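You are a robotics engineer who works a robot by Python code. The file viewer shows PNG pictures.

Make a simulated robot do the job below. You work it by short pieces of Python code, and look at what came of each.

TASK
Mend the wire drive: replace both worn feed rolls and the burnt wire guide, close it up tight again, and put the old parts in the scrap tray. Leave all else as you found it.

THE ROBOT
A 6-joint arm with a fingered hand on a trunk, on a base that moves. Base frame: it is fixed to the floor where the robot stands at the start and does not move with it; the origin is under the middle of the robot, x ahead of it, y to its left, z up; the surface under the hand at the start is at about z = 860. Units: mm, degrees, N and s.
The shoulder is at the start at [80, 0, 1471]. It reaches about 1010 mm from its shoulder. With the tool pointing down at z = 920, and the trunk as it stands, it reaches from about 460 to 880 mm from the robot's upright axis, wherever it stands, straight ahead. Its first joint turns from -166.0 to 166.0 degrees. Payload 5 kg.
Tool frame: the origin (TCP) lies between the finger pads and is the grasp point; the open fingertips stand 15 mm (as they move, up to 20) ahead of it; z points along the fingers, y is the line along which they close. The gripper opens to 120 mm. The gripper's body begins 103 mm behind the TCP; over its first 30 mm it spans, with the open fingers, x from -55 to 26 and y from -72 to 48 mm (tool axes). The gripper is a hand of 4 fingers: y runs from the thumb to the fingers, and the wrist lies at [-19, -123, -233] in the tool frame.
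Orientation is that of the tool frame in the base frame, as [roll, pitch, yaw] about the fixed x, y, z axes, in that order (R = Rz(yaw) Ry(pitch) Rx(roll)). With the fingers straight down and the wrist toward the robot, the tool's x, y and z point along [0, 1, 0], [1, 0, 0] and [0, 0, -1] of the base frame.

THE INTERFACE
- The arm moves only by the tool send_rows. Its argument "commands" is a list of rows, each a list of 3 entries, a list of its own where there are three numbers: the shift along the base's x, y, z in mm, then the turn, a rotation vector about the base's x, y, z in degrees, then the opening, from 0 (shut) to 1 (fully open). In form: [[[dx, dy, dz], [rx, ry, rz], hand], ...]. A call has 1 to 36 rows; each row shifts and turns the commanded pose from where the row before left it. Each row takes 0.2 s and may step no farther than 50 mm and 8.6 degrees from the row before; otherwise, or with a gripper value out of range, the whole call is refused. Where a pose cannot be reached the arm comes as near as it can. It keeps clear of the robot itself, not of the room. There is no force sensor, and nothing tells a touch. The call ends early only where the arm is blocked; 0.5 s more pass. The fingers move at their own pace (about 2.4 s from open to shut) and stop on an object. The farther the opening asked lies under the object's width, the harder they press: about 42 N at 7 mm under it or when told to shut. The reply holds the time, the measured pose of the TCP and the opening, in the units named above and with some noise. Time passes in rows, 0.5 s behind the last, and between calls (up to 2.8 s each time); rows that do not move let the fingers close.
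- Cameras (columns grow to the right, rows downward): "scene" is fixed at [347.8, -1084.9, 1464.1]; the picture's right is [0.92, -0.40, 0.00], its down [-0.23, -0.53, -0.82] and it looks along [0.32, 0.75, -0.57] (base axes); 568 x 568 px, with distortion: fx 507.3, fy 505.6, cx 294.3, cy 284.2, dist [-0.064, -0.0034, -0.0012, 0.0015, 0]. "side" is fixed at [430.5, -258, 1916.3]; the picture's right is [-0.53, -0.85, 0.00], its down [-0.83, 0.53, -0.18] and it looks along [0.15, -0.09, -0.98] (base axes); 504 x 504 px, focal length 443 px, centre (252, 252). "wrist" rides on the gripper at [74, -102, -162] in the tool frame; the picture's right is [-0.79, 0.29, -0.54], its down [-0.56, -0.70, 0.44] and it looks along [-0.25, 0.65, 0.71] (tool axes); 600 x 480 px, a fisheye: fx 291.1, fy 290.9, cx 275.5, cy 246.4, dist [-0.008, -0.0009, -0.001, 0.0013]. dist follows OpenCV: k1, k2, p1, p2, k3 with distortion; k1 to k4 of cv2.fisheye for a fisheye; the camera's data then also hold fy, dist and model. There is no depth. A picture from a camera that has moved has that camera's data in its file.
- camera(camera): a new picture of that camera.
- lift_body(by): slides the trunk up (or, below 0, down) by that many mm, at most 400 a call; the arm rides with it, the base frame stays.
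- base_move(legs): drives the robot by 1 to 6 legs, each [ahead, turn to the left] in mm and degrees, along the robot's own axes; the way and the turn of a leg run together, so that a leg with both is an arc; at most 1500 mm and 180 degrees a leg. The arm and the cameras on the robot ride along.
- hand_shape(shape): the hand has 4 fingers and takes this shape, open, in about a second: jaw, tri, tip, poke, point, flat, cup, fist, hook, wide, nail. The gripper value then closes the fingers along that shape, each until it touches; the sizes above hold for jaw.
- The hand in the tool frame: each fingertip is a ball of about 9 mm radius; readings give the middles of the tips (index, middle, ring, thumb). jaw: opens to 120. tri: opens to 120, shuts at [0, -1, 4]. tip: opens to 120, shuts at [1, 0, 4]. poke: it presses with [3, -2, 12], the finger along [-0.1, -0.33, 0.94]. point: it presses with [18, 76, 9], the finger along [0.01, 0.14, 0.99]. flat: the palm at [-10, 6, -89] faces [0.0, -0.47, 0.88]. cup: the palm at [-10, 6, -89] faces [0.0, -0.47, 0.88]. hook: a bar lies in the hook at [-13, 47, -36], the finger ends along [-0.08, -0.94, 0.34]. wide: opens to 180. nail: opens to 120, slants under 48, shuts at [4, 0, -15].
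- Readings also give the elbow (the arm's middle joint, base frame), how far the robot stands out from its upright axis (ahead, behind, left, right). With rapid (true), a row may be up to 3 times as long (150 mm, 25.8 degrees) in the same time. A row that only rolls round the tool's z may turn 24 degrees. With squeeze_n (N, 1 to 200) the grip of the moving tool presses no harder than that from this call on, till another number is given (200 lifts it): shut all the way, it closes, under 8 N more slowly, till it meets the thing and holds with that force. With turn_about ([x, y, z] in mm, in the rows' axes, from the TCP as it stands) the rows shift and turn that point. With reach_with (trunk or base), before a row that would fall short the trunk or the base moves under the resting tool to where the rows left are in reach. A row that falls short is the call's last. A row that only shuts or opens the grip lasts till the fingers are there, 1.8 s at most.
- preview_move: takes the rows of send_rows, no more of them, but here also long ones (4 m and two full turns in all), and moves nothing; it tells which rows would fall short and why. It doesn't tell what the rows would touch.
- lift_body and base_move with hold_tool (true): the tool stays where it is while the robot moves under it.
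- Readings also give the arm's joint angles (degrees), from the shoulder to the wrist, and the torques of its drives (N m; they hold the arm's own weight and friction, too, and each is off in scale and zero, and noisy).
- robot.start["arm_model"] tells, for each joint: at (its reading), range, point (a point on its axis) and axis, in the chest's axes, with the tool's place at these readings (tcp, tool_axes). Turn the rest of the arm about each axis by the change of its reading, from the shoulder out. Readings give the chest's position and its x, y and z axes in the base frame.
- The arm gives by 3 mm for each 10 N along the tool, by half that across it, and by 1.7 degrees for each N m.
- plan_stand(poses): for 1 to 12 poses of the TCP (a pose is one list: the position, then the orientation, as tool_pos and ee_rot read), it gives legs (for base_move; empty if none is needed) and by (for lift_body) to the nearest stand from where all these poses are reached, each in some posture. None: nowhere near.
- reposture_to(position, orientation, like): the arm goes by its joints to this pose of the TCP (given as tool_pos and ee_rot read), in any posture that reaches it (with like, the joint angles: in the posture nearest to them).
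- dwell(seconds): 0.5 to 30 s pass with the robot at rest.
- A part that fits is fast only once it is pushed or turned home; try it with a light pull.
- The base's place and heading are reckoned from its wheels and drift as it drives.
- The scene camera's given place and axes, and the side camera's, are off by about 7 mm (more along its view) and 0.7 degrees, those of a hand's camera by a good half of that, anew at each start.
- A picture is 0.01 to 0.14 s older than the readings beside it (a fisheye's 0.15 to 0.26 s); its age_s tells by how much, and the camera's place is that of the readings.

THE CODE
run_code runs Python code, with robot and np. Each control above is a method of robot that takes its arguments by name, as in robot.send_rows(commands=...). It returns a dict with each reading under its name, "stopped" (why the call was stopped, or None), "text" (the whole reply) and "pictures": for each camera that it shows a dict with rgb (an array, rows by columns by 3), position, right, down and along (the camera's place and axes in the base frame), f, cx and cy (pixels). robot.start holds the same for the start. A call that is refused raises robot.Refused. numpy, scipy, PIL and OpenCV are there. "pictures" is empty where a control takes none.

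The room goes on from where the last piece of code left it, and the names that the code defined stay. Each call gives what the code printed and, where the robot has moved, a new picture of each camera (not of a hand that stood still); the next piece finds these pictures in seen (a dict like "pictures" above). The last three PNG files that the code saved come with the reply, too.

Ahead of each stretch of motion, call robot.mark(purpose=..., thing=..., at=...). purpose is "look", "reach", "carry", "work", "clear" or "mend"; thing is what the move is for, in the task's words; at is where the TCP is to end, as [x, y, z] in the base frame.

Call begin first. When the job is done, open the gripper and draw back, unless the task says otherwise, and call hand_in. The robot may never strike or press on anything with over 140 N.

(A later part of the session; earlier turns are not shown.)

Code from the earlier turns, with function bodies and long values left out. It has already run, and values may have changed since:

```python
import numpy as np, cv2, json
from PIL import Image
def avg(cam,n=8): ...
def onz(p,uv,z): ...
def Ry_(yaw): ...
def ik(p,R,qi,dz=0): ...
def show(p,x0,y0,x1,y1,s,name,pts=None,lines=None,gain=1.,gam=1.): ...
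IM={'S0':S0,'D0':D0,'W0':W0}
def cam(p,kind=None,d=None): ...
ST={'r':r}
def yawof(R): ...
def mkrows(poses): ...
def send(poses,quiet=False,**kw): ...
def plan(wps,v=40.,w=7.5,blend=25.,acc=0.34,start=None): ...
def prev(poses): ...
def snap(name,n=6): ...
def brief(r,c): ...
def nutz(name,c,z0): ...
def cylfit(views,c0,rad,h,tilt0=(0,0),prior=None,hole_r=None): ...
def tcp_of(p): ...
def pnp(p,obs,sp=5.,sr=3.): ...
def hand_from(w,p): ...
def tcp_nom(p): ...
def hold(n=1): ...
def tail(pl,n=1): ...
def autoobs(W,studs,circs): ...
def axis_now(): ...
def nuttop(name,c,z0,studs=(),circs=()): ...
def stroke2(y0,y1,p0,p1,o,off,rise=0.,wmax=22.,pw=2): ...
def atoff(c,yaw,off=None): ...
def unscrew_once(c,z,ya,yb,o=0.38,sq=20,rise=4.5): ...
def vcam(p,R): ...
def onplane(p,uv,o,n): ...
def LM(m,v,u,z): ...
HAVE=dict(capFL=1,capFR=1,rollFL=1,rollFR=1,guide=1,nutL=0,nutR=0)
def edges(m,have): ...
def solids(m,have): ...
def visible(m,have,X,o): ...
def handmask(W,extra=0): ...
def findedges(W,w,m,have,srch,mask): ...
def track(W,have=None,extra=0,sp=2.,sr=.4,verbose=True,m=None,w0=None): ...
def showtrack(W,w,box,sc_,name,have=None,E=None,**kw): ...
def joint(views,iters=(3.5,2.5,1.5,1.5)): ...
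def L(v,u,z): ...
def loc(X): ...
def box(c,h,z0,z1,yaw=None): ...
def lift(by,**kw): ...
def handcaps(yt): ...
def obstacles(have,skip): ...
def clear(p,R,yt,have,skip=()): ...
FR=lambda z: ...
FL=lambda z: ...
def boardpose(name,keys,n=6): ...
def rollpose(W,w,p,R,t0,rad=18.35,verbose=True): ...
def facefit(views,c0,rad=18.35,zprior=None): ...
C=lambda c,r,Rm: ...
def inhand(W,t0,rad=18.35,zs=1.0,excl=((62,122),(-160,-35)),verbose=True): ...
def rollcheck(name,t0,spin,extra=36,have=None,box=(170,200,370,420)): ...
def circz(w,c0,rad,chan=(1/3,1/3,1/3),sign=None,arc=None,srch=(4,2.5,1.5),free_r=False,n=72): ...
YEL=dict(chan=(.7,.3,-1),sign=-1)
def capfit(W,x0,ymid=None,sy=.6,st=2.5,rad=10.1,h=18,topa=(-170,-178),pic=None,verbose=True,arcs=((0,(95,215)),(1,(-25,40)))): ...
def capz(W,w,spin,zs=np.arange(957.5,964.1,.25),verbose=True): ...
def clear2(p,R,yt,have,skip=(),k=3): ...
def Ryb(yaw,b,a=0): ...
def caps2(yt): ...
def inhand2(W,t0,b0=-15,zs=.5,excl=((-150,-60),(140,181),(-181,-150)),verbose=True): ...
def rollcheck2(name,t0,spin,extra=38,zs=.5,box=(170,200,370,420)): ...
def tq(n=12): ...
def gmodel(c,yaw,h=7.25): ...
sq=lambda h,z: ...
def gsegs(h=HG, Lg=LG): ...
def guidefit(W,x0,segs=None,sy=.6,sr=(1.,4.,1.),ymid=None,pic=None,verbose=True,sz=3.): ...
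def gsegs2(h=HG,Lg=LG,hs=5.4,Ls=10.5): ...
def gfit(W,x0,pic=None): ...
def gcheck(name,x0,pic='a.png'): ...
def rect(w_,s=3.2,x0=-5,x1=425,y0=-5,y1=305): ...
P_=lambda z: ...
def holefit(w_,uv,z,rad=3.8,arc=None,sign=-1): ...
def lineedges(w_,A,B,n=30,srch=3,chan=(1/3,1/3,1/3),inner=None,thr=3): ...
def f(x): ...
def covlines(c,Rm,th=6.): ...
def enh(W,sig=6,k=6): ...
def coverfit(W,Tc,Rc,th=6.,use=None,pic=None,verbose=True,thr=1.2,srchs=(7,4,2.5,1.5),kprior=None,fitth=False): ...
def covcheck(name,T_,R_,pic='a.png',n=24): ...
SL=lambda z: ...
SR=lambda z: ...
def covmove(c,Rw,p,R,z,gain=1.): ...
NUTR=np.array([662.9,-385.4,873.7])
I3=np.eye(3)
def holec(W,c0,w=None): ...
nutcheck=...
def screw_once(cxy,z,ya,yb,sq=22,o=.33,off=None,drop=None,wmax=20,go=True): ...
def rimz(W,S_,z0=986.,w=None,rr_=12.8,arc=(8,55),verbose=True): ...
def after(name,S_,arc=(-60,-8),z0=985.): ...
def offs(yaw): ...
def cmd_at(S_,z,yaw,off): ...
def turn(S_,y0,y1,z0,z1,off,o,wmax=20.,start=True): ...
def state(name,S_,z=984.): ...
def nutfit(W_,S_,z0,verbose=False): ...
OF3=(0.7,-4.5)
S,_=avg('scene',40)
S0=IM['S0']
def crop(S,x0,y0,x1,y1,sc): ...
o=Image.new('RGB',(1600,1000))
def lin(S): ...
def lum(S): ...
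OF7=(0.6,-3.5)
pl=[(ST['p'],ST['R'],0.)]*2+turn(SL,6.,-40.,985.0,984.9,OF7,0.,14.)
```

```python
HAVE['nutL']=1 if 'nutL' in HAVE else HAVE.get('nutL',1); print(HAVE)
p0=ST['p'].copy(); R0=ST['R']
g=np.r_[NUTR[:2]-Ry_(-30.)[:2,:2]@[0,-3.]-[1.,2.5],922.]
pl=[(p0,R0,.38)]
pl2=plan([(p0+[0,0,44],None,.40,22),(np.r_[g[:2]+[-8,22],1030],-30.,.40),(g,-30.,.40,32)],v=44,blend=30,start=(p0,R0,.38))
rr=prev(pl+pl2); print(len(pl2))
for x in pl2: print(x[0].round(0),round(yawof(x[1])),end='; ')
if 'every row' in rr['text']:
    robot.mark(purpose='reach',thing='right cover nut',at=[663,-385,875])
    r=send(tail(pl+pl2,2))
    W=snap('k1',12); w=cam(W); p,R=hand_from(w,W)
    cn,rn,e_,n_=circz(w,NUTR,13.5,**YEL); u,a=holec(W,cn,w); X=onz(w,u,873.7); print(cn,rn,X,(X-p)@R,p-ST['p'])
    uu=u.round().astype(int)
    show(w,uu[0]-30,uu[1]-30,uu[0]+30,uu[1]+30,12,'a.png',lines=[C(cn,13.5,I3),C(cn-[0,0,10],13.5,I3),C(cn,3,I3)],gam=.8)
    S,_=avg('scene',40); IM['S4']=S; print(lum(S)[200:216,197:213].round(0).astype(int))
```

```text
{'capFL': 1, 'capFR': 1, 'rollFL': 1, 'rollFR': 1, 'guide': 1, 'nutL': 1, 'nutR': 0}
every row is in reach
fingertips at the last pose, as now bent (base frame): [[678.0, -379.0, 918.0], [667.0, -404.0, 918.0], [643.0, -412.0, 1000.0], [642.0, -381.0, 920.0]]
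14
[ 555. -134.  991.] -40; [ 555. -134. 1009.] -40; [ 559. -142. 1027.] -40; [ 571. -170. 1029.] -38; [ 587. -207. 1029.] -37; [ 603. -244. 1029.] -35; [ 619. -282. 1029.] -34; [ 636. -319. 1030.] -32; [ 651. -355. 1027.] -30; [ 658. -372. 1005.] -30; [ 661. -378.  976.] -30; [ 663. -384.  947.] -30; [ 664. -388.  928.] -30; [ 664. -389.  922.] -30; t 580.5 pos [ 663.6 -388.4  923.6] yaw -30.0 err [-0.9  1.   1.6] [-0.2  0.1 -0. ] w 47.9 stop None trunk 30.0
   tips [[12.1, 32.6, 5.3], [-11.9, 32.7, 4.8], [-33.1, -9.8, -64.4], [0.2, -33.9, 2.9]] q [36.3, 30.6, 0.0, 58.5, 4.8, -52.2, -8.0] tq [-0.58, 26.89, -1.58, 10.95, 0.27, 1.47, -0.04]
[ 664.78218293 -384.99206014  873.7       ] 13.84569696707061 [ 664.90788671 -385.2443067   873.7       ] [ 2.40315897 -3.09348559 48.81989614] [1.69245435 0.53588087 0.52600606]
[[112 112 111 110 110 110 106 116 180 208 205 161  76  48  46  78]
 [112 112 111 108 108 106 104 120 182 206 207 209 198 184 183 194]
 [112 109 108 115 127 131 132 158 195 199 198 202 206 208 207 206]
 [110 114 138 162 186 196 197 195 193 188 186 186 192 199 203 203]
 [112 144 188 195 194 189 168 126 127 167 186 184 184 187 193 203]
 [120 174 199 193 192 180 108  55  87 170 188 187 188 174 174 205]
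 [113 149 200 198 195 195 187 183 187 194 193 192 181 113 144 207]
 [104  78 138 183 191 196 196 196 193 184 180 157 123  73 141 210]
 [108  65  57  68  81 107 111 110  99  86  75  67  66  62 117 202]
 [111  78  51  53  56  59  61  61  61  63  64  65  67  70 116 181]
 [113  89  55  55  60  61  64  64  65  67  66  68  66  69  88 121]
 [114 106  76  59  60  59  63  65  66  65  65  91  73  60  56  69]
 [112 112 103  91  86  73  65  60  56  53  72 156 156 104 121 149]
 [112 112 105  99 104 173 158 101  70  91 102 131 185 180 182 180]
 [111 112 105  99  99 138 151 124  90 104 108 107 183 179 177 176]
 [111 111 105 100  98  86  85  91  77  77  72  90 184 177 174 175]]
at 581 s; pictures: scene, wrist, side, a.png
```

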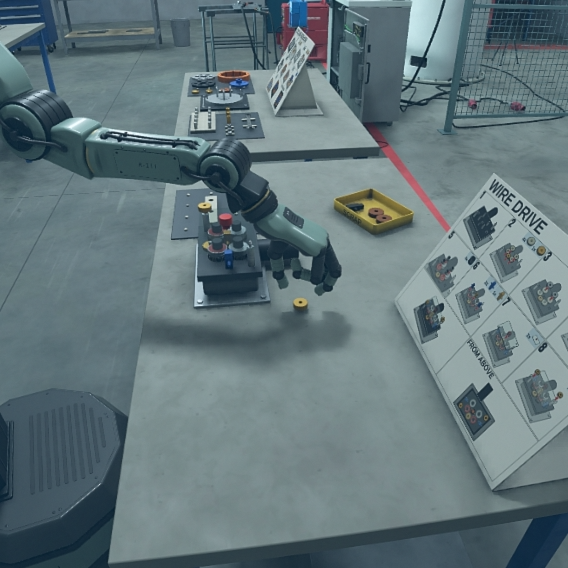

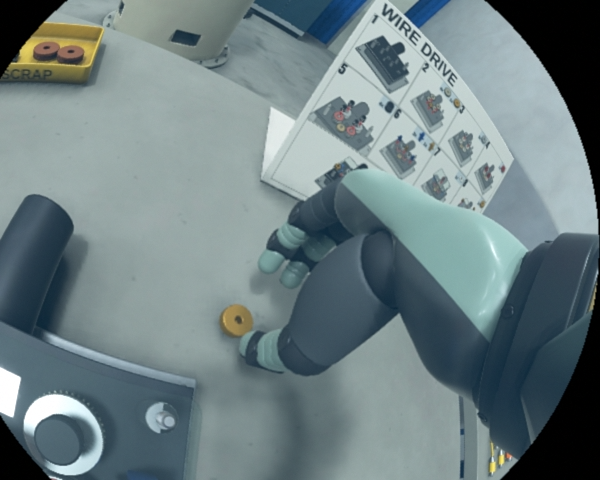

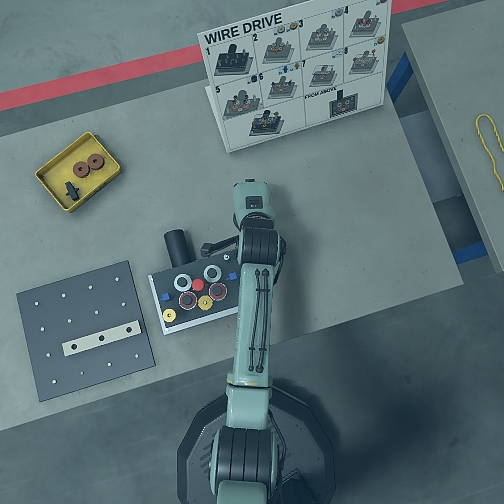

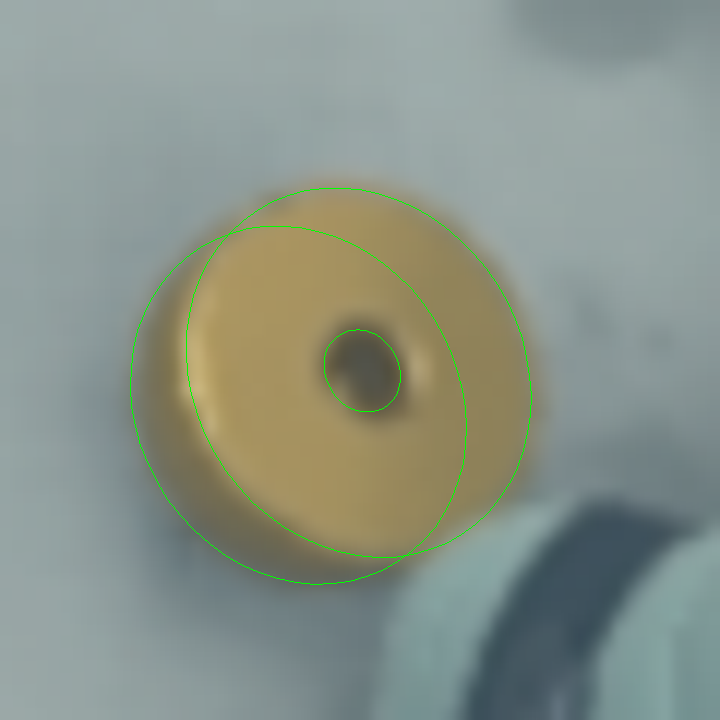

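```python
tg=X-R@np.array([0.2,-2.5,0]); tg[2]=874.8
d=tg-p; print(d)
g=ST['p']+d
pl=plan([(g+[0,0,20],None,.39,18),(g,None,.37,10)],v=18,blend=8)
pl=pl+[(g,ST['R'],.37),(g,ST['R'],0.),(g,ST['R'],0.),(g,ST['R'],0.)]
r=send(pl,squeeze_n=22)
W=snap('k2',12); w=cam(W); p,R=hand_from(w,W); print(p,p-ST['p'])
u,a=holec(W,p+R@[0,-2,1.1],w); X=onz(w,u,873.7); TN=(X-p)@R; print(X,TN)
uu=u.round().astype(int)
show(w,uu[0]-40,uu[1]-40,uu[0]+40,uu[1]+40,10,'a.png',lines=[C(X,13.5,I3),C(X-[0,0,10],13.5,I3),C(X,3,I3)],gam=.8)
q=np.array(r['joint angles'],float)
for z in(1025,1004,992,986):
    out=[]
    for yaw in (74,78,82,86,90):
        qq,e=ik(np.array([598,-295.,z]),Ry_(yaw),np.array([40,25,0,80,38,-110,-90.]),60); out.append(round(float(qq[5]),1))
    print(z,out)
```

```text
[  0.78363305   2.19839546 -47.72600606]
t 583.2 pos [ 664.5 -384.7  876.2] yaw -30.0 err [-0.8  2.5  1.9] [-0.   0.1 -0. ] w 15.6 stop None trunk 30.0
   tips [[12.5, 15.0, 5.4], [-12.7, 16.3, 6.2], [-33.1, -9.8, -64.4], [0.8, -24.2, 3.5]] q [35.9, 32.9, 0.0, 46.4, 5.2, -42.6, -8.6] tq [-0.52, 26.44, -0.68, 9.62, 0.29, 1.14, -0.06]
[ 666.88711034 -385.18799263  875.57453334] [1.60540108 2.0136119  1.30053941]
[ 663.43556187 -384.9733096   873.7       ] [-1.54247596 -3.1005858   1.86555261]
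1025 [-108.0, -108.8, -109.4, -109.8, -110.0]
1004 [-104.9, -105.5, -105.8, -105.9, -105.4]
992 [-103.0, -103.4, -103.5, -103.2, -102.0]
986 [-101.9, -102.3, -102.2, -101.6, -99.4]
at 583 s; pictures: scene, wrist, side, a.png
```

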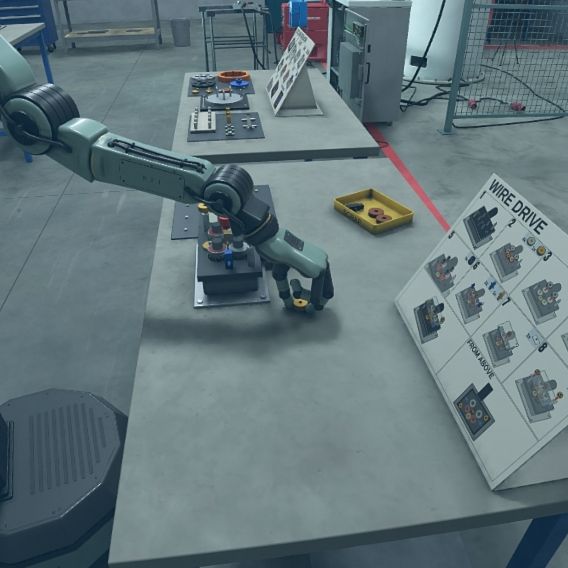

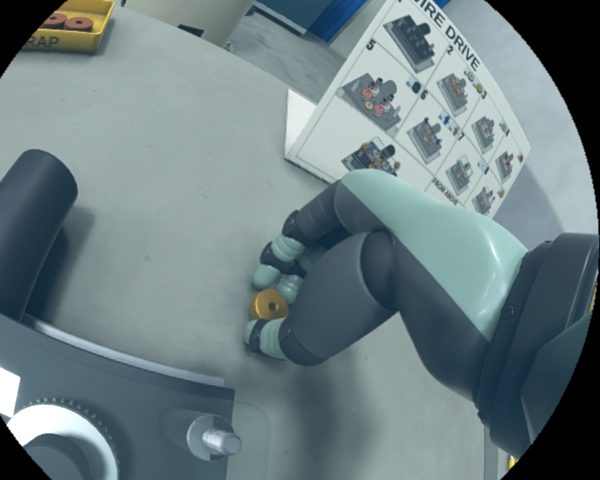

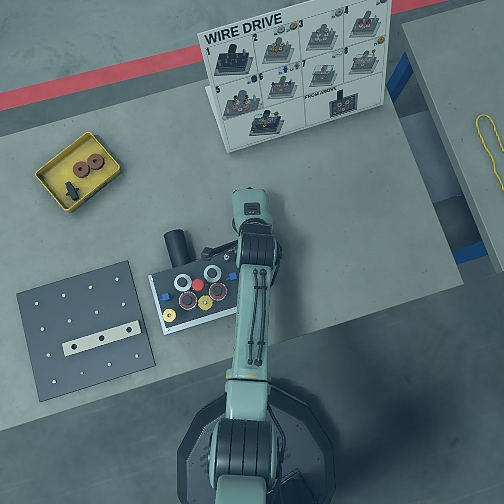

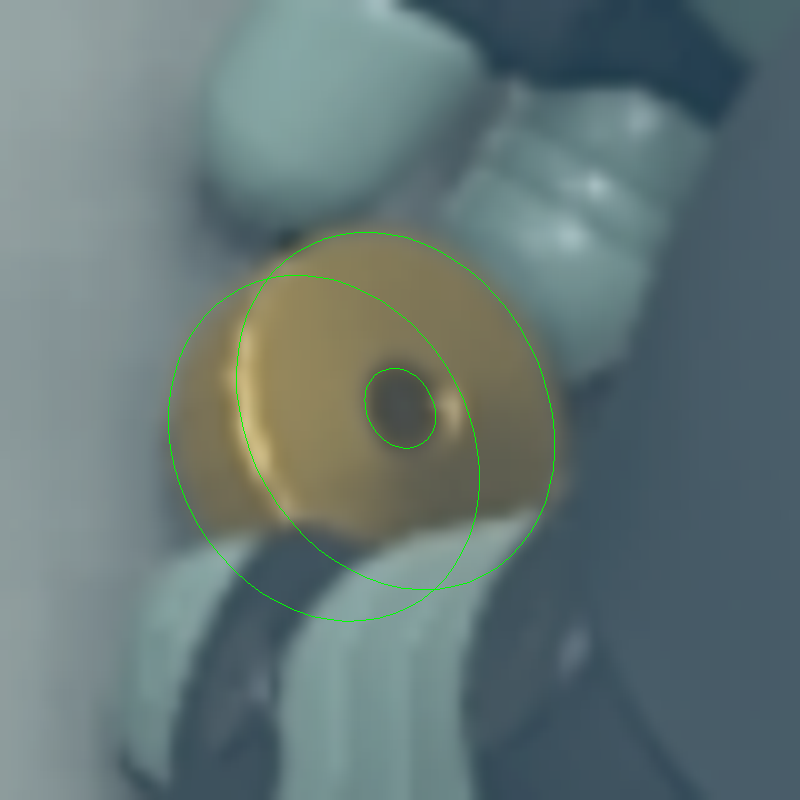

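```python
TN=np.array([-.5,-1.,1.8])
Rg=Ry_(82.)
g=SR(997.)-Rg@TN-[0.5,3.3,.6]
p0=ST['p'].copy()
pl=[(p0,ST['R'],0.)]*2+plan([(p0+[0,0,25],None,0.,14),(np.r_[p0[:2]+[-6,6],1018],0.,0.),(g+[3,-4,20],80.,0.),(g,82.,0.,10)],v=42,w=8.,blend=35)
print(len(pl)); rr=prev(pl)
for x in pl: print(x[0].round(0),round(yawof(x[1])),end='; ')
if 'every row' in rr['text'] and len(pl)<=34:
    robot.mark(purpose='carry',thing='right cover nut',at=[598,-296,989])
    r=send(tail(pl,2))
    Tn,w,p,R,X=nutcheck('k3',SR,TN)
```

```text
22
every row is in reach
fingertips at the last pose, as now bent (base frame): [[587.0, -279.0, 993.0], [611.0, -281.0, 992.0], [628.0, -309.0, 1063.0], [593.0, -320.0, 994.0]]
[ 665. -387.  874.] -30; [ 665. -387.  874.] -30; [ 665. -387.  881.] -30; [ 665. -387.  895.] -30; [ 665. -387.  909.] -27; [ 664. -386.  932.] -22; [ 662. -384.  963.] -14; [ 660. -382.  994.] -6; [ 654. -374. 1011.] 2; [ 650. -369. 1014.] 10; [ 645. -363. 1017.] 18; [ 640. -356. 1018.] 26; [ 634. -348. 1018.] 34; [ 628. -340. 1018.] 42; [ 622. -333. 1018.] 50; [ 616. -325. 1018.] 58; [ 611. -317. 1018.] 65; [ 605. -310. 1018.] 73; [ 602. -306. 1017.] 78; [ 600. -303. 1014.] 80; [ 598. -300. 1004.] 81; [ 597. -299.  998.] 82; t 588.2 pos [ 595.6 -295.6  997.7] yaw 81.9 err [-1.1  3.4 -0.5] [ 0.3 -0.  -0.1] w 12.6 stop None trunk 30.0
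   tips [[12.1, 12.4, 4.9], [-10.4, 15.7, 4.6], [-32.6, -4.8, -77.4], [-0.2, -21.0, 4.3]] q [39.1, 48.4, 0.0, 38.1, 32.6, -105.2, -117.5] tq [-0.09, 31.25, -1.09, 8.65, 1.43, -0.88, -0.04]
   track n 170 med 0.26 tcp [ 596.89 -295.7   998.33] yaw 81.97 nom [ 597.2 -293.9  997.9]
   nut in tool [-1.97 -1.62  1.8 ] area 56.0 top [ 598.61 -297.57  996.52] top-stud [ 1.01 -0.82  0.  ] on axis z [ 598.5 -297.7  996.7] tcp-cmd [0.16 3.29 0.13] tilt [ 0.26  0.24 -0.03]
at 588 s; pictures: scene, wrist, side, a.png
```

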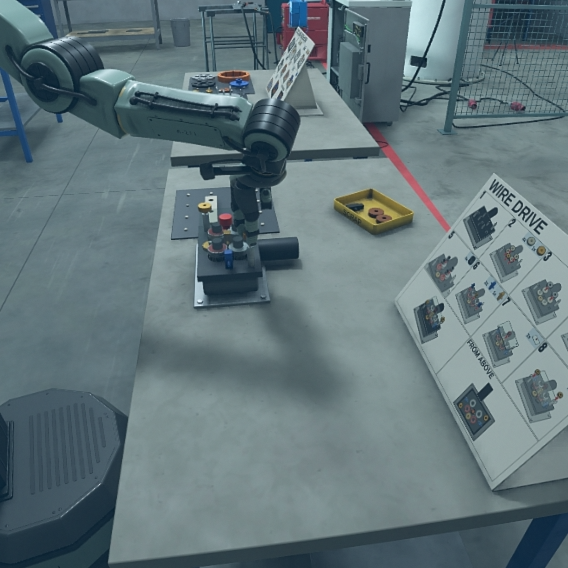

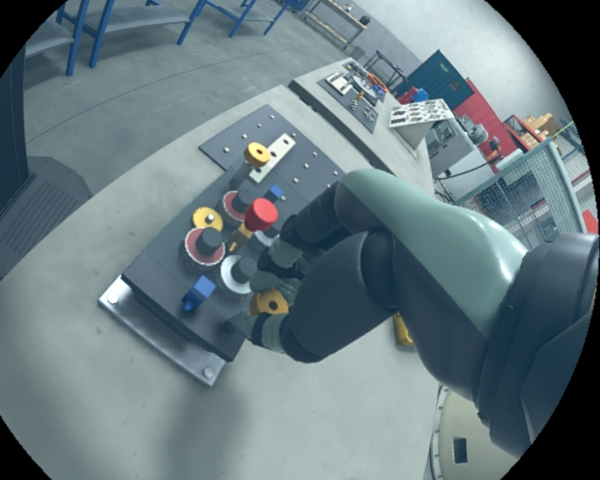

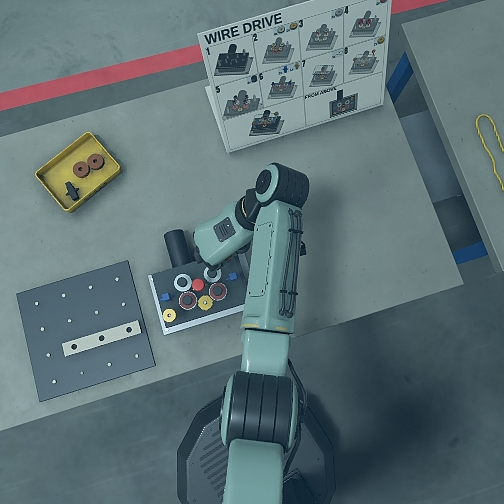

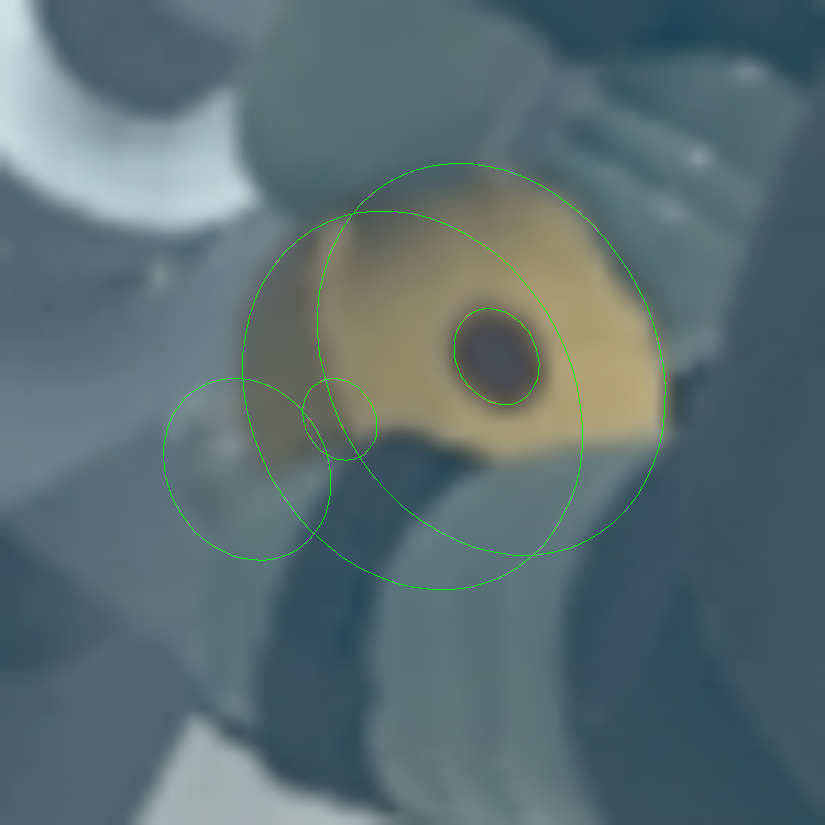

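```python
print(SR(985))
for nm,z0 in [('W7',984),('W8',984),('W9',983),('W10',983),('W11',983),('W12',984),('W13',985),('W14',986),('W15',987),('Wx',990)]:
    try:
        print(nm,*nutfit(IM[nm],SR,z0))
    except Exception as e: print(nm,repr(e)[:40])
print(lum(S0)[232:256,240:262].round(0).astype(int))
```

```text
[ 597.59359291 -296.74834061  985.        ]
W7 [ 595.2 -296.1  986.6] 41 -20 [ 731.7 -162.7  902.7] 58
W8 [ 595.9 -296.3  983.1] 97 -19 [ 731.4 -161.8  874.8] 49
W9 [ 597.7 -296.5  983.1] 43 -158 [ 592.9 -303.2  982.6] 131
W10 [ 597.6 -296.8  982.9] 42 -100 [ 598.4 -303.1  984.2] 108
W11 [ 598.  -296.7  983.7] 42 -46 [ 597.4 -296.9  984.2] 241
W12 [ 596.4 -296.4  982.2] 3 -30 [ 661.  -384.8  873.1] 52
W13 [ 598.  -296.6  991.6] 3 -25 [ 580.2 -216.9  987.9] 170
W14 [ 600.8 -295.3  978.9] 2 -25 [ 581.1 -217.2  988.6] 174
W15 [ 595.9 -297.4  985.9] 2 -25 [ 582.3 -216.9 1014.2] 175
Wx [ 598.2 -297.3  996.4] 65 82 [ 598.8 -290.2  994.8] 171
[[ 95 112 130 138 101  71  68  68  69  69  68  69  70  72  70  70  79  81  79  73  68  63]
 [100 125 125 103  69  67  68  70  70  74  74  74  73  70  69  69  59  45  42  41  41  39]
 [ 85  70  67  66  65  79  97 112 115 125 125 120 113 100  95  78  67  74  72  76  80  83]
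 [ 64  64  63  71  99 131 159 163 162 158 155 156 158 154 152 126  90  95  93  89  90  92]
 [ 71  67  67 113 154 164 162 162 157 138 130 147 157 156 156 158 134 101  94  90  91  92]
 [ 79  75  77 156 168 162 161 156 106  57  55  96 144 156 154 157 155 109  94  90  90  92]
 [ 80  78  81 172 169 162 162 161 100  74  81 121 156 157 155 157 146 101  97  93  92  94]
 [ 80  77  69 118 167 167 165 166 165 167 166 163 160 159 158 151 117  85  77  75  73  73]
 [ 72  61  59  72 117 148 158 164 167 167 166 162 158 155 145 121  88  86  69  72  73  75]
 [ 56  53  58  62  66  80  97 120 130 129 130 124 116 107  89  85  87  90  74  79  81  83]
 [ 53  53  60  66  64  65  68  74  77  77  81  82  82  83  84  85  89  88  78  87  90  91]
 [ 53  54  56  64  64  67  70  73  75  77  80  82  84  85  86  87  89  86  81  91  92  93]
 [ 54  54  55  78  78  66  69  72  76  79  81  83  84  86  87  87  85  84  77  80  81  81]
 [ 53  52  52  97 132 106  78  72  74  79  82  82  84  88  86  83  84  85  70  65  65  65]
 [ 51  50  64 126 137 135 126  98  76  74  72  78  95 107  88  82  83  86  67  52  53  54]
 [ 55  61  91 120 130 133 125  98  94  81  67  79  93  96  84  82  84  86  66  44  46  47]
 [ 78  86  90 118 131 135 119  85  87  87  80  77  81  87  85  83  84  88  70  43  41  44]
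 [ 95  90 101 121 141 137  99  73  75  78  81  80  85  90  87  85  85  88  74  44  39  40]
 [ 97 100 114 118 112  88  73  71  74  79  82  83  88  92  90  87  87  88  78  47  36  38]
 [ 79  73  62  66  64  59  64  70  71  76  81  84  89  92  90  86  86  87  83  51  34  36]
 [ 45  46  47  52  58  59  64  70  69  73  79  85  88  90  88  86  86  87  85  53  32  35]
 [ 45  46  50  52  58  59  59  68  68  72  78  83  87  88  87  87  87  88  87  60  33  33]
 [ 45  47  49  52  55  49  36  61  67  71  76  81  84  87  87  87  88  88  90  65  36  32]
 [ 45  45  45  44  44  34  30  61  66  70  74  79  82  86  87  88  88  88  89  68  37  32]]
at 588 s; pictures: none, as the robot has not moved
```

```python
p0=ST['p'].copy(); R0=ST['R']
pl=[(p0+[-.85*min(1,f),.7*min(1,f),-dz],R0,0.) for f,dz in((.7,1.),(1,2.8),(1,5.),(1,7.),(1,8.2),(1,8.2),(1,8.2))]
r=send(pl)
Tn,w,p,R,X=nutcheck('k4',SR,Tn)
```

```text
t 589.7 pos [ 594.7 -294.6  989.1] yaw 82.0 err [-1.2  3.7 -0.9] [ 0.3  0.1 -0. ] w 12.5 stop None trunk 30.0
   tips [[12.1, 12.4, 4.9], [-11.1, 14.7, 4.8], [-32.6, -4.8, -77.4], [-0.2, -21.0, 4.3]] q [39.1, 48.9, 0.0, 35.6, 32.3, -103.6, -118.6] tq [-0.49, 32.73, -1.58, 8.85, 1.43, 0.21, -0.18]
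   track n 161 med 0.23 tcp [ 595.9  -295.93  990.93] yaw 81.87 nom [ 595.7 -295.6  989.4]
   nut in tool [-1.49 -1.64  1.8 ] area 54.2 top [ 597.14 -297.75  989.12] top-stud [-0.45 -1.    0.  ] on axis z [ 597.9 -297.   987.8] tcp-cmd [0.01 2.36 0.93] tilt [ 0.27  0.09 -0.13]
at 590 s; pictures: scene, wrist, side, a.png
```

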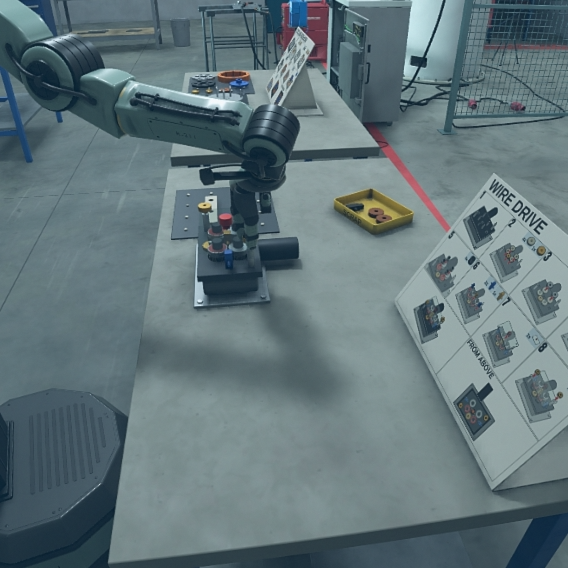

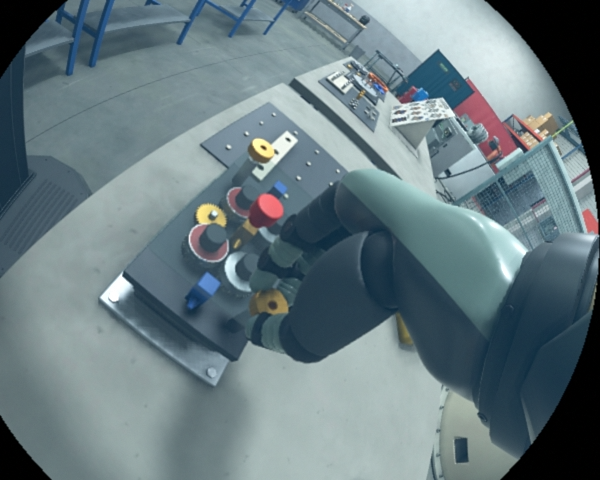

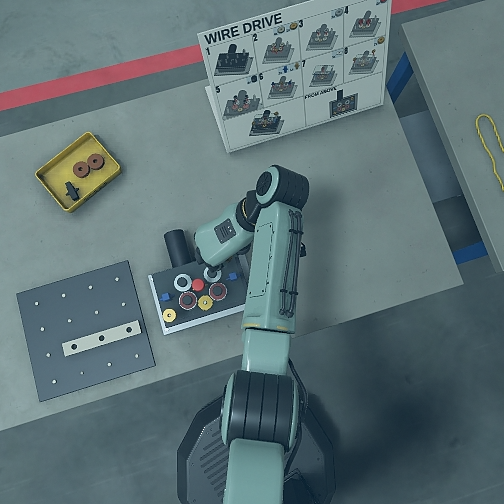

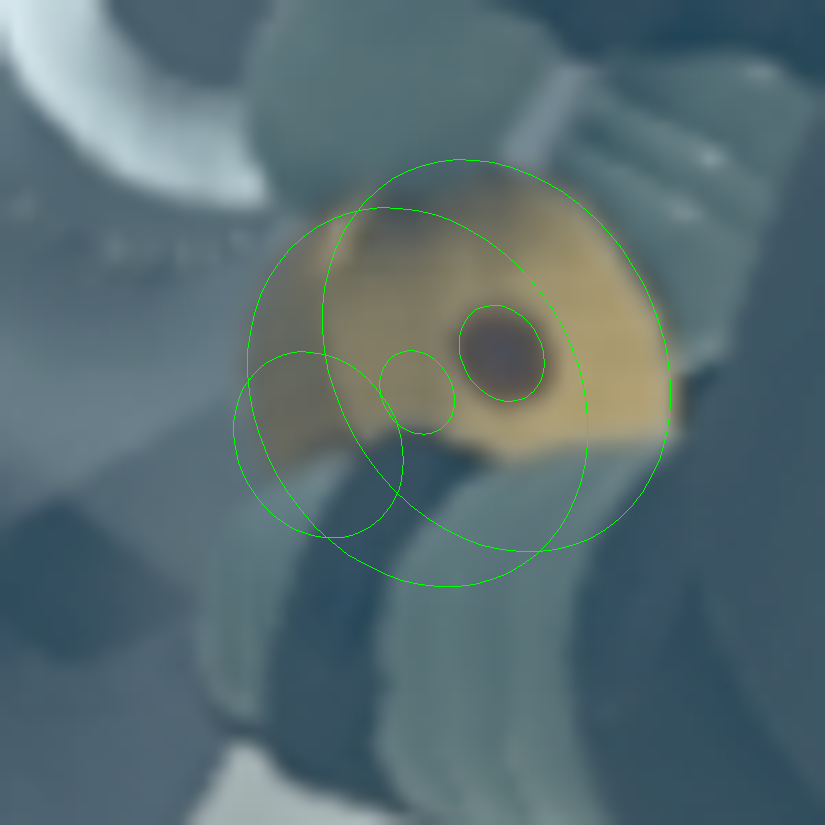

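```python
robot.mark(purpose='work',thing='right cover nut',at=[597.6,-296.7,988])
OY=dict(y=[-150,-100,0,82],x=[1.0,.8,.5,.1],yy=[.2,.5,2.0,2.8])
def offs(yaw): return np.array([np.interp(yaw,OY['y'],OY['x']),np.interp(yaw,OY['y'],OY['yy']),.4])
p0=ST['p'].copy(); R0=ST['R']
zt=p0[2]-1.5+.4
ST_save=dict(ST)
pl=[(p0+[0.2,0.3,-1.5],R0,0.)]
ST['p']=pl[0][0]; s=turn(SR,82.,-100.,zt,zt-.5,(0.2,-2.2),0.,18.); ST['p']=p0
pl=tail(pl+s,2); rr=prev(pl)
if 'every row' in rr['text']:
    r=send(pl); state('k5',SR,987.); rimz(IM['k5'],SR,986,arc=(-60,-8))
```

```text
every row is in reach
fingertips at the last pose, as now bent (base frame): [[606.0, -310.0, 983.0], [583.0, -309.0, 983.0], [564.0, -285.0, 1066.0], [600.0, -275.0, 984.0]]
t 593.1 pos [ 596.1 -297.2  989. ] yaw -99.9 err [-0.1  2.2  1. ] [-0.6  0.1  0.1] w 12.5 stop None trunk 30.0
   tips [[12.2, 13.6, 5.3], [-11.1, 14.7, 4.8], [-32.6, -4.8, -77.4], [-0.2, -21.0, 4.3]] q [18.1, 24.9, 0.0, 78.9, -37.4, -95.9, 75.1] tq [-0.71, 21.76, -1.14, 9.02, -1.04, -0.62, -0.35]
   axis in tool [-0.51 -1.83  2.12] tcp-cmd [1.56 0.76 1.14] rot err [-0.67 -0.17  0.01]
   hole [ 597.6 -296.7  986.8] 29.0
   rim z 986.04 contrast 12.9 yaw -100.0 tcp [ 597.8 -298.6  989.1]
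at 593 s; pictures: scene, wrist, side, a.png
```

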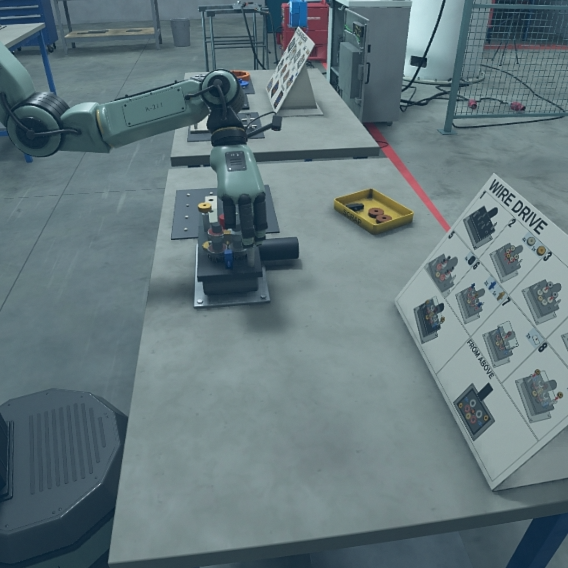

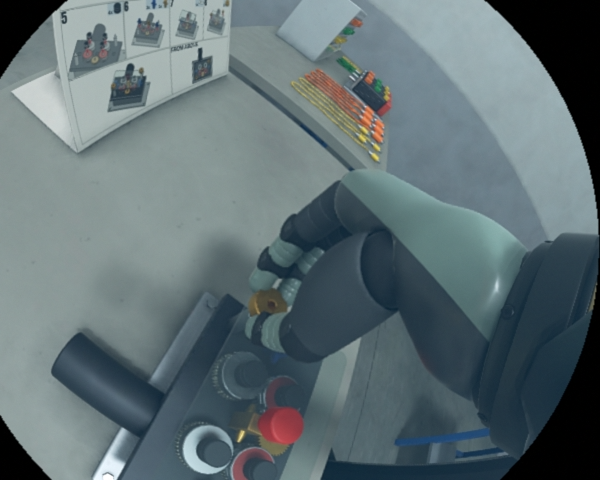

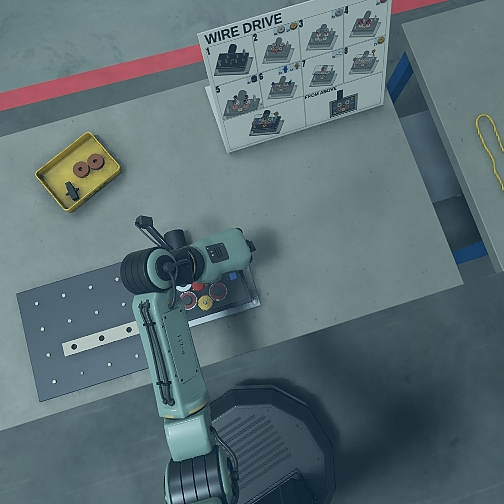

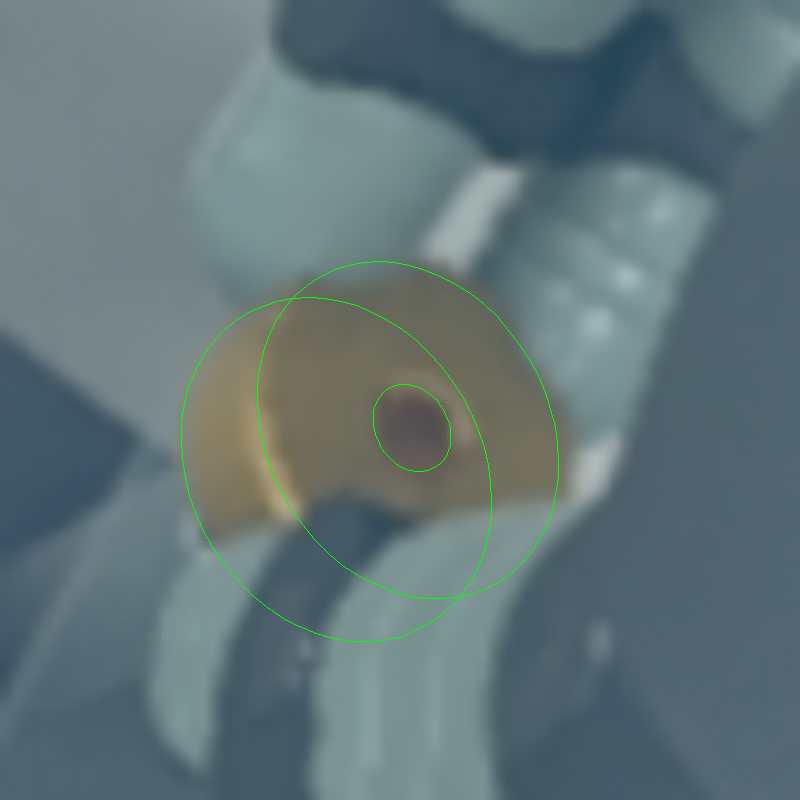

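```python
zt=ST['p'][2]+.4
r=send(tail(turn(SR,-100.,-150.,zt,zt-.2,(0.2,-2.2),0.,16.),1)); state('k6',SR,986.5)
OF3=(0.8,-4.5)
def cycle(S_,z,ya,yb,off=None,sq=22,o=.34,drop=None,hold=1):
    off=off or OF3; y0=yawof(ST['R']); drop=(ya-yb)/360 if drop is None else drop
    pl=[(ST['p'],ST['R'],o)]+turn(S_,y0,ya,z,z,off,o,23)
    pl+=[(pl[-1][0],pl[-1][1],0.)]
    pl+=tail(turn(S_,ya,yb,z,z-drop,off,0.,20,start=False),hold)
    assert len(pl)<=36,len(pl)
    rr=robot.preview_move(commands=mkrows(pl)); assert 'every row' in rr['text'],rr['text']
    return send(pl,squeeze_n=sq)
print(yawof(ST['R']))
r=cycle(SR,987.2,82.,-150.); state('k7',SR,985.5);
```

```text
t 594.7 pos [ 594.7 -297.2  988.5] yaw -150.0 err [0.1 0.7 0.7] [-1.2  0.2 -0. ] w 12.6 stop None trunk 30.0
   tips [[12.2, 13.6, 5.3], [-11.1, 14.7, 4.8], [-32.6, -4.8, -77.4], [0.4, -20.7, 3.7]] q [19.2, 43.7, 0.0, 45.7, -30.7, -112.5, 125.0] tq [-2.05, 25.81, -1.36, 6.99, 0.21, -2.25, -0.38]
   axis in tool [-0.31 -2.49  2.16] tcp-cmd [ 1.07 -0.41  0.9 ] rot err [-0.83  0.36  1.8 ]
   hole [ 597.6 -296.8  987. ] 27.0
-150.0
t 604.6 pos [ 589.3 -295.9  986.1] yaw -150.0 err [-3.   2.6 -0.1] [-0.4 -0.5  0. ] w 12.0 stop None trunk 30.0
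   tips [[13.2, 11.3, 5.2], [-11.8, 8.8, 3.6], [-33.4, -5.0, -77.4], [-0.2, -24.8, 3.0]] q [19.6, 42.5, 0.0, 47.7, -30.2, -112.7, 124.3] tq [-0.72, 30.71, -1.52, 8.75, -0.46, 0.39, -0.07]
   axis in tool [ 2.56 -5.82  1.15] tcp-cmd [-1.    0.87  0.51] rot err [-0.79 -0.02  1.89]
   hole [ 597.6 -296.2  985.7] 39.0
at 605 s; pictures: scene, wrist, side, a.png
```

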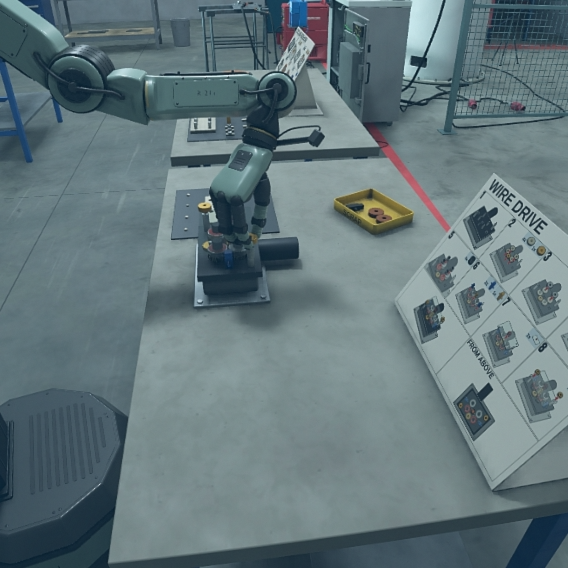

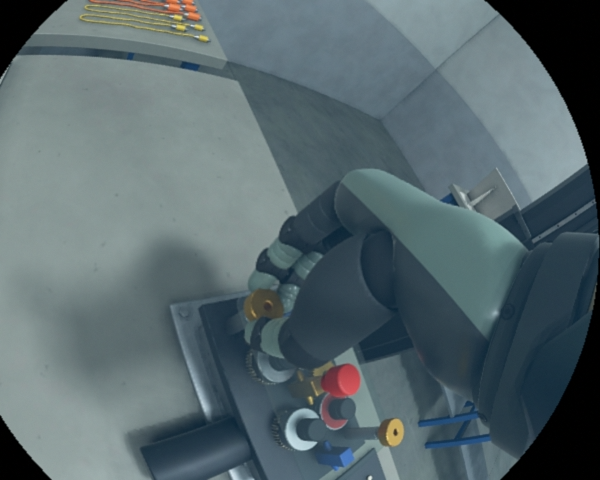

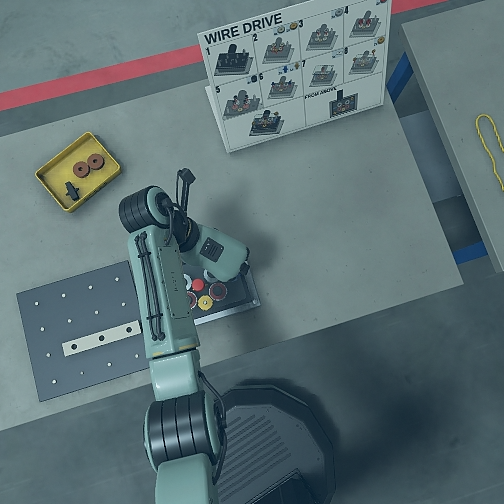

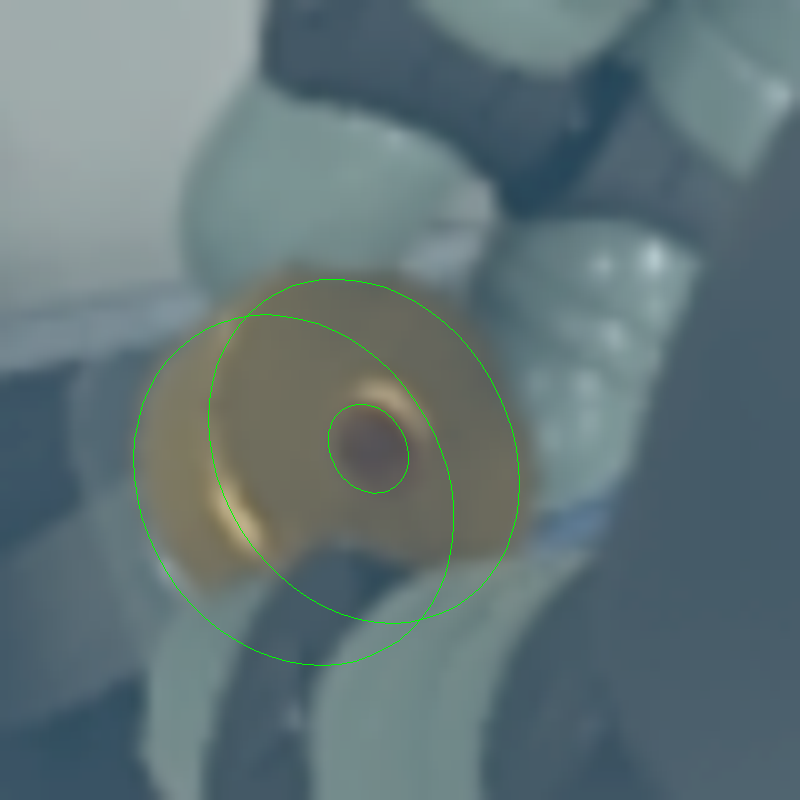

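```python
OF3=(0.5,-4.5)
for i,z in enumerate((986.6,986.0,985.6)):
    r=cycle(SR,z,82.,-150.); state('k%d'%(8+i),SR,984.8-.65*i)
    if abs(r['fingertips'][3][0])>4.5 or r['grip_width']<10: print('stop'); break
```

```text
t 614.1 pos [ 592.5 -296.7  986.7] yaw -150.1 err [0.1 2.1 1.1] [-0.4  0.1 -0.1] w 11.5 stop None trunk 30.0
   tips [[11.5, 12.1, 5.8], [-10.3, 9.7, 4.4], [-34.2, -4.5, -77.0], [1.1, -23.4, 3.8]] q [19.6, 43.2, 0.0, 46.3, -30.2, -112.4, 124.7] tq [-1.47, 27.67, -1.36, 7.81, -0.23, -0.93, -0.23]
   axis in tool [ 1.69 -5.1   1.04] tcp-cmd [-0.12  0.96  0.29] rot err [-0.79 -0.1  -0.15]
   hole [ 597.6 -296.4  984.9] 39.0
t 623.9 pos [ 590.9 -297.8  985.4] yaw -150.0 err [-1.5  1.   0.4] [-0.4  0.1 -0. ] w 10.2 stop None trunk 30.0
   tips [[11.0, 11.6, 5.8], [-11.3, 8.6, 4.4], [-33.1, -5.6, -77.7], [0.6, -25.0, 2.9]] q [19.6, 43.1, 0.0, 46.3, -30.2, -112.3, 124.6] tq [-2.25, 27.55, -1.48, 8.43, 0.21, -0.59, -0.28]
   axis in tool [ 1.59 -6.6   0.66] tcp-cmd [-1.36  0.09 -0.12] rot err [-0.83 -0.04  0.12]
   hole [ 597.6 -296.2  984.4] 42.0
t 633.4 pos [ 586.1 -293.5  984.1] yaw -150.1 err [-6.3  5.3 -0.5] [-0.1  0.3 -0.1] w 0.4 stop None trunk 30.0
   tips [[13.8, 8.7, 6.2], [-10.1, 1.0, 4.5], [-33.1, -5.6, -77.7], [-14.5, -6.2, -0.3]] q [19.7, 42.4, 0.0, 47.2, -30.1, -112.9, 124.3] tq [-1.74, 33.94, -1.08, 10.74, -0.07, 2.73, -0.01]
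   axis in tool [ 6.11 -9.56  0.7 ] tcp-cmd [-6.2   2.13 -0.36] rot err [-0.46 -0.02  2.03]
   hole [ 597.6 -296.6  984.4] 41.0
stop
at 633 s; pictures: scene, wrist, side, a.png
```

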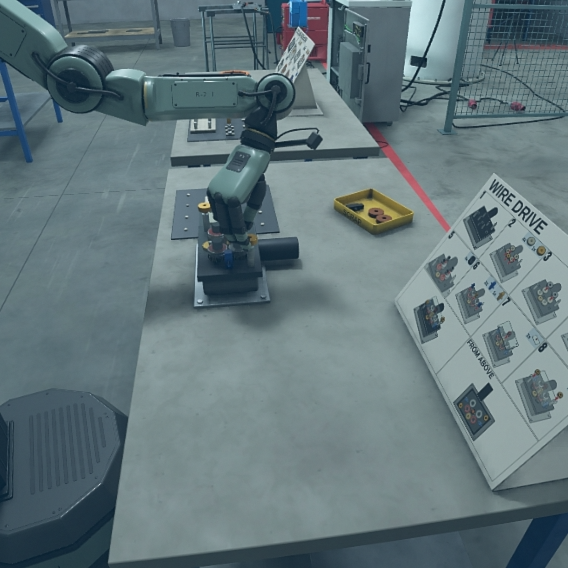

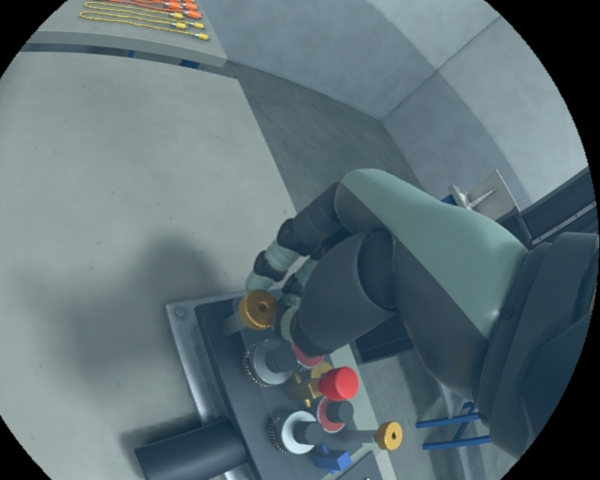

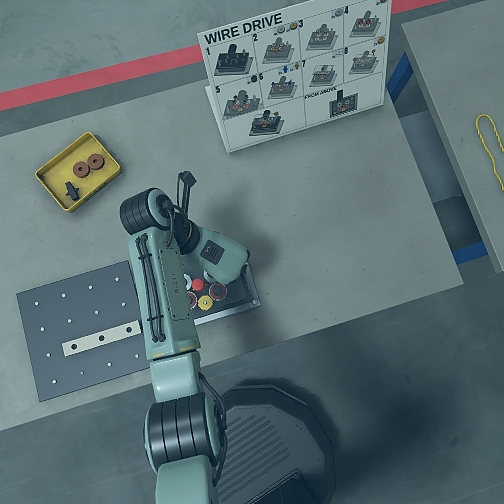

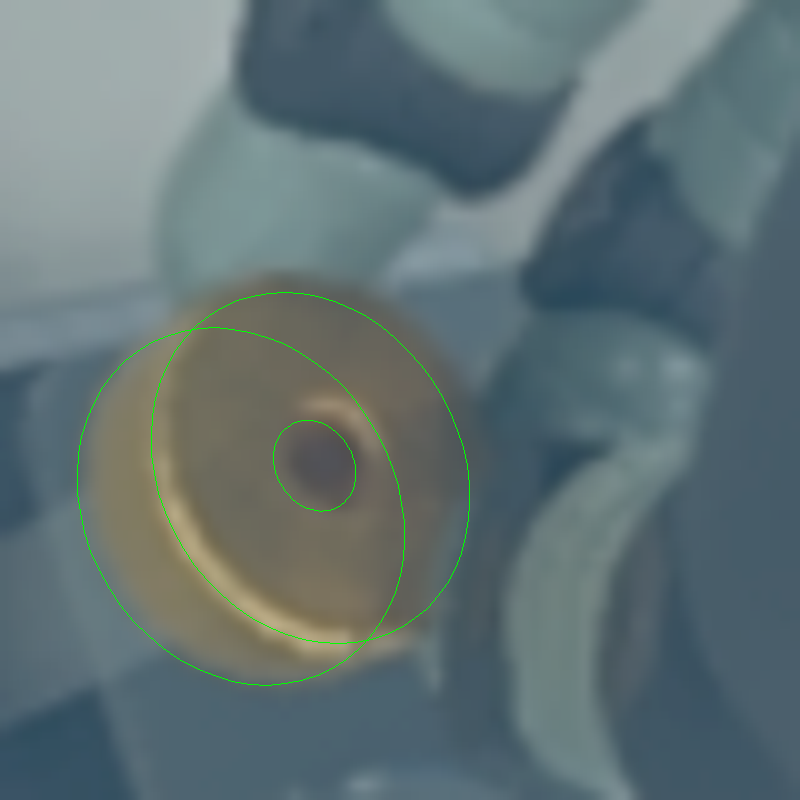

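```python
robot.mark(purpose='work',thing='right cover nut',at=[597.6,-293,986])
OF3=(0.0,-4.0)
pl=[(ST['p'],ST['R'],.34)]+tail(turn(SR,-150.,82.,986.3,986.3,OF3,.34,23),2)
r=send(pl); state('k11',SR,984.);
```

```text
t 638.3 pos [ 619.7 -296.6  984.3] yaw 79.5 err [21.6 -1.  -1.6] [-0.6 -2.3 -2.5] w 42.8 stop None trunk 30.0
   tips [[4.9, 31.0, 4.8], [-10.5, 29.3, 5.3], [-32.7, -8.4, -64.8], [0.0, -29.7, 2.8]] q [38.8, 48.8, 0.0, 35.8, 33.6, -100.0, -117.7] tq [8.69, 10.76, -0.95, -1.89, -4.91, -12.09, 0.92]
   axis in tool [22.22 -2.95  0.49] tcp-cmd [21.9  -2.23 -0.62] rot err [-0.74 -2.   -2.34]
   hole [ 597.8 -296.9  984.4] 65.0
at 638 s; pictures: scene, wrist, side, a.png
```

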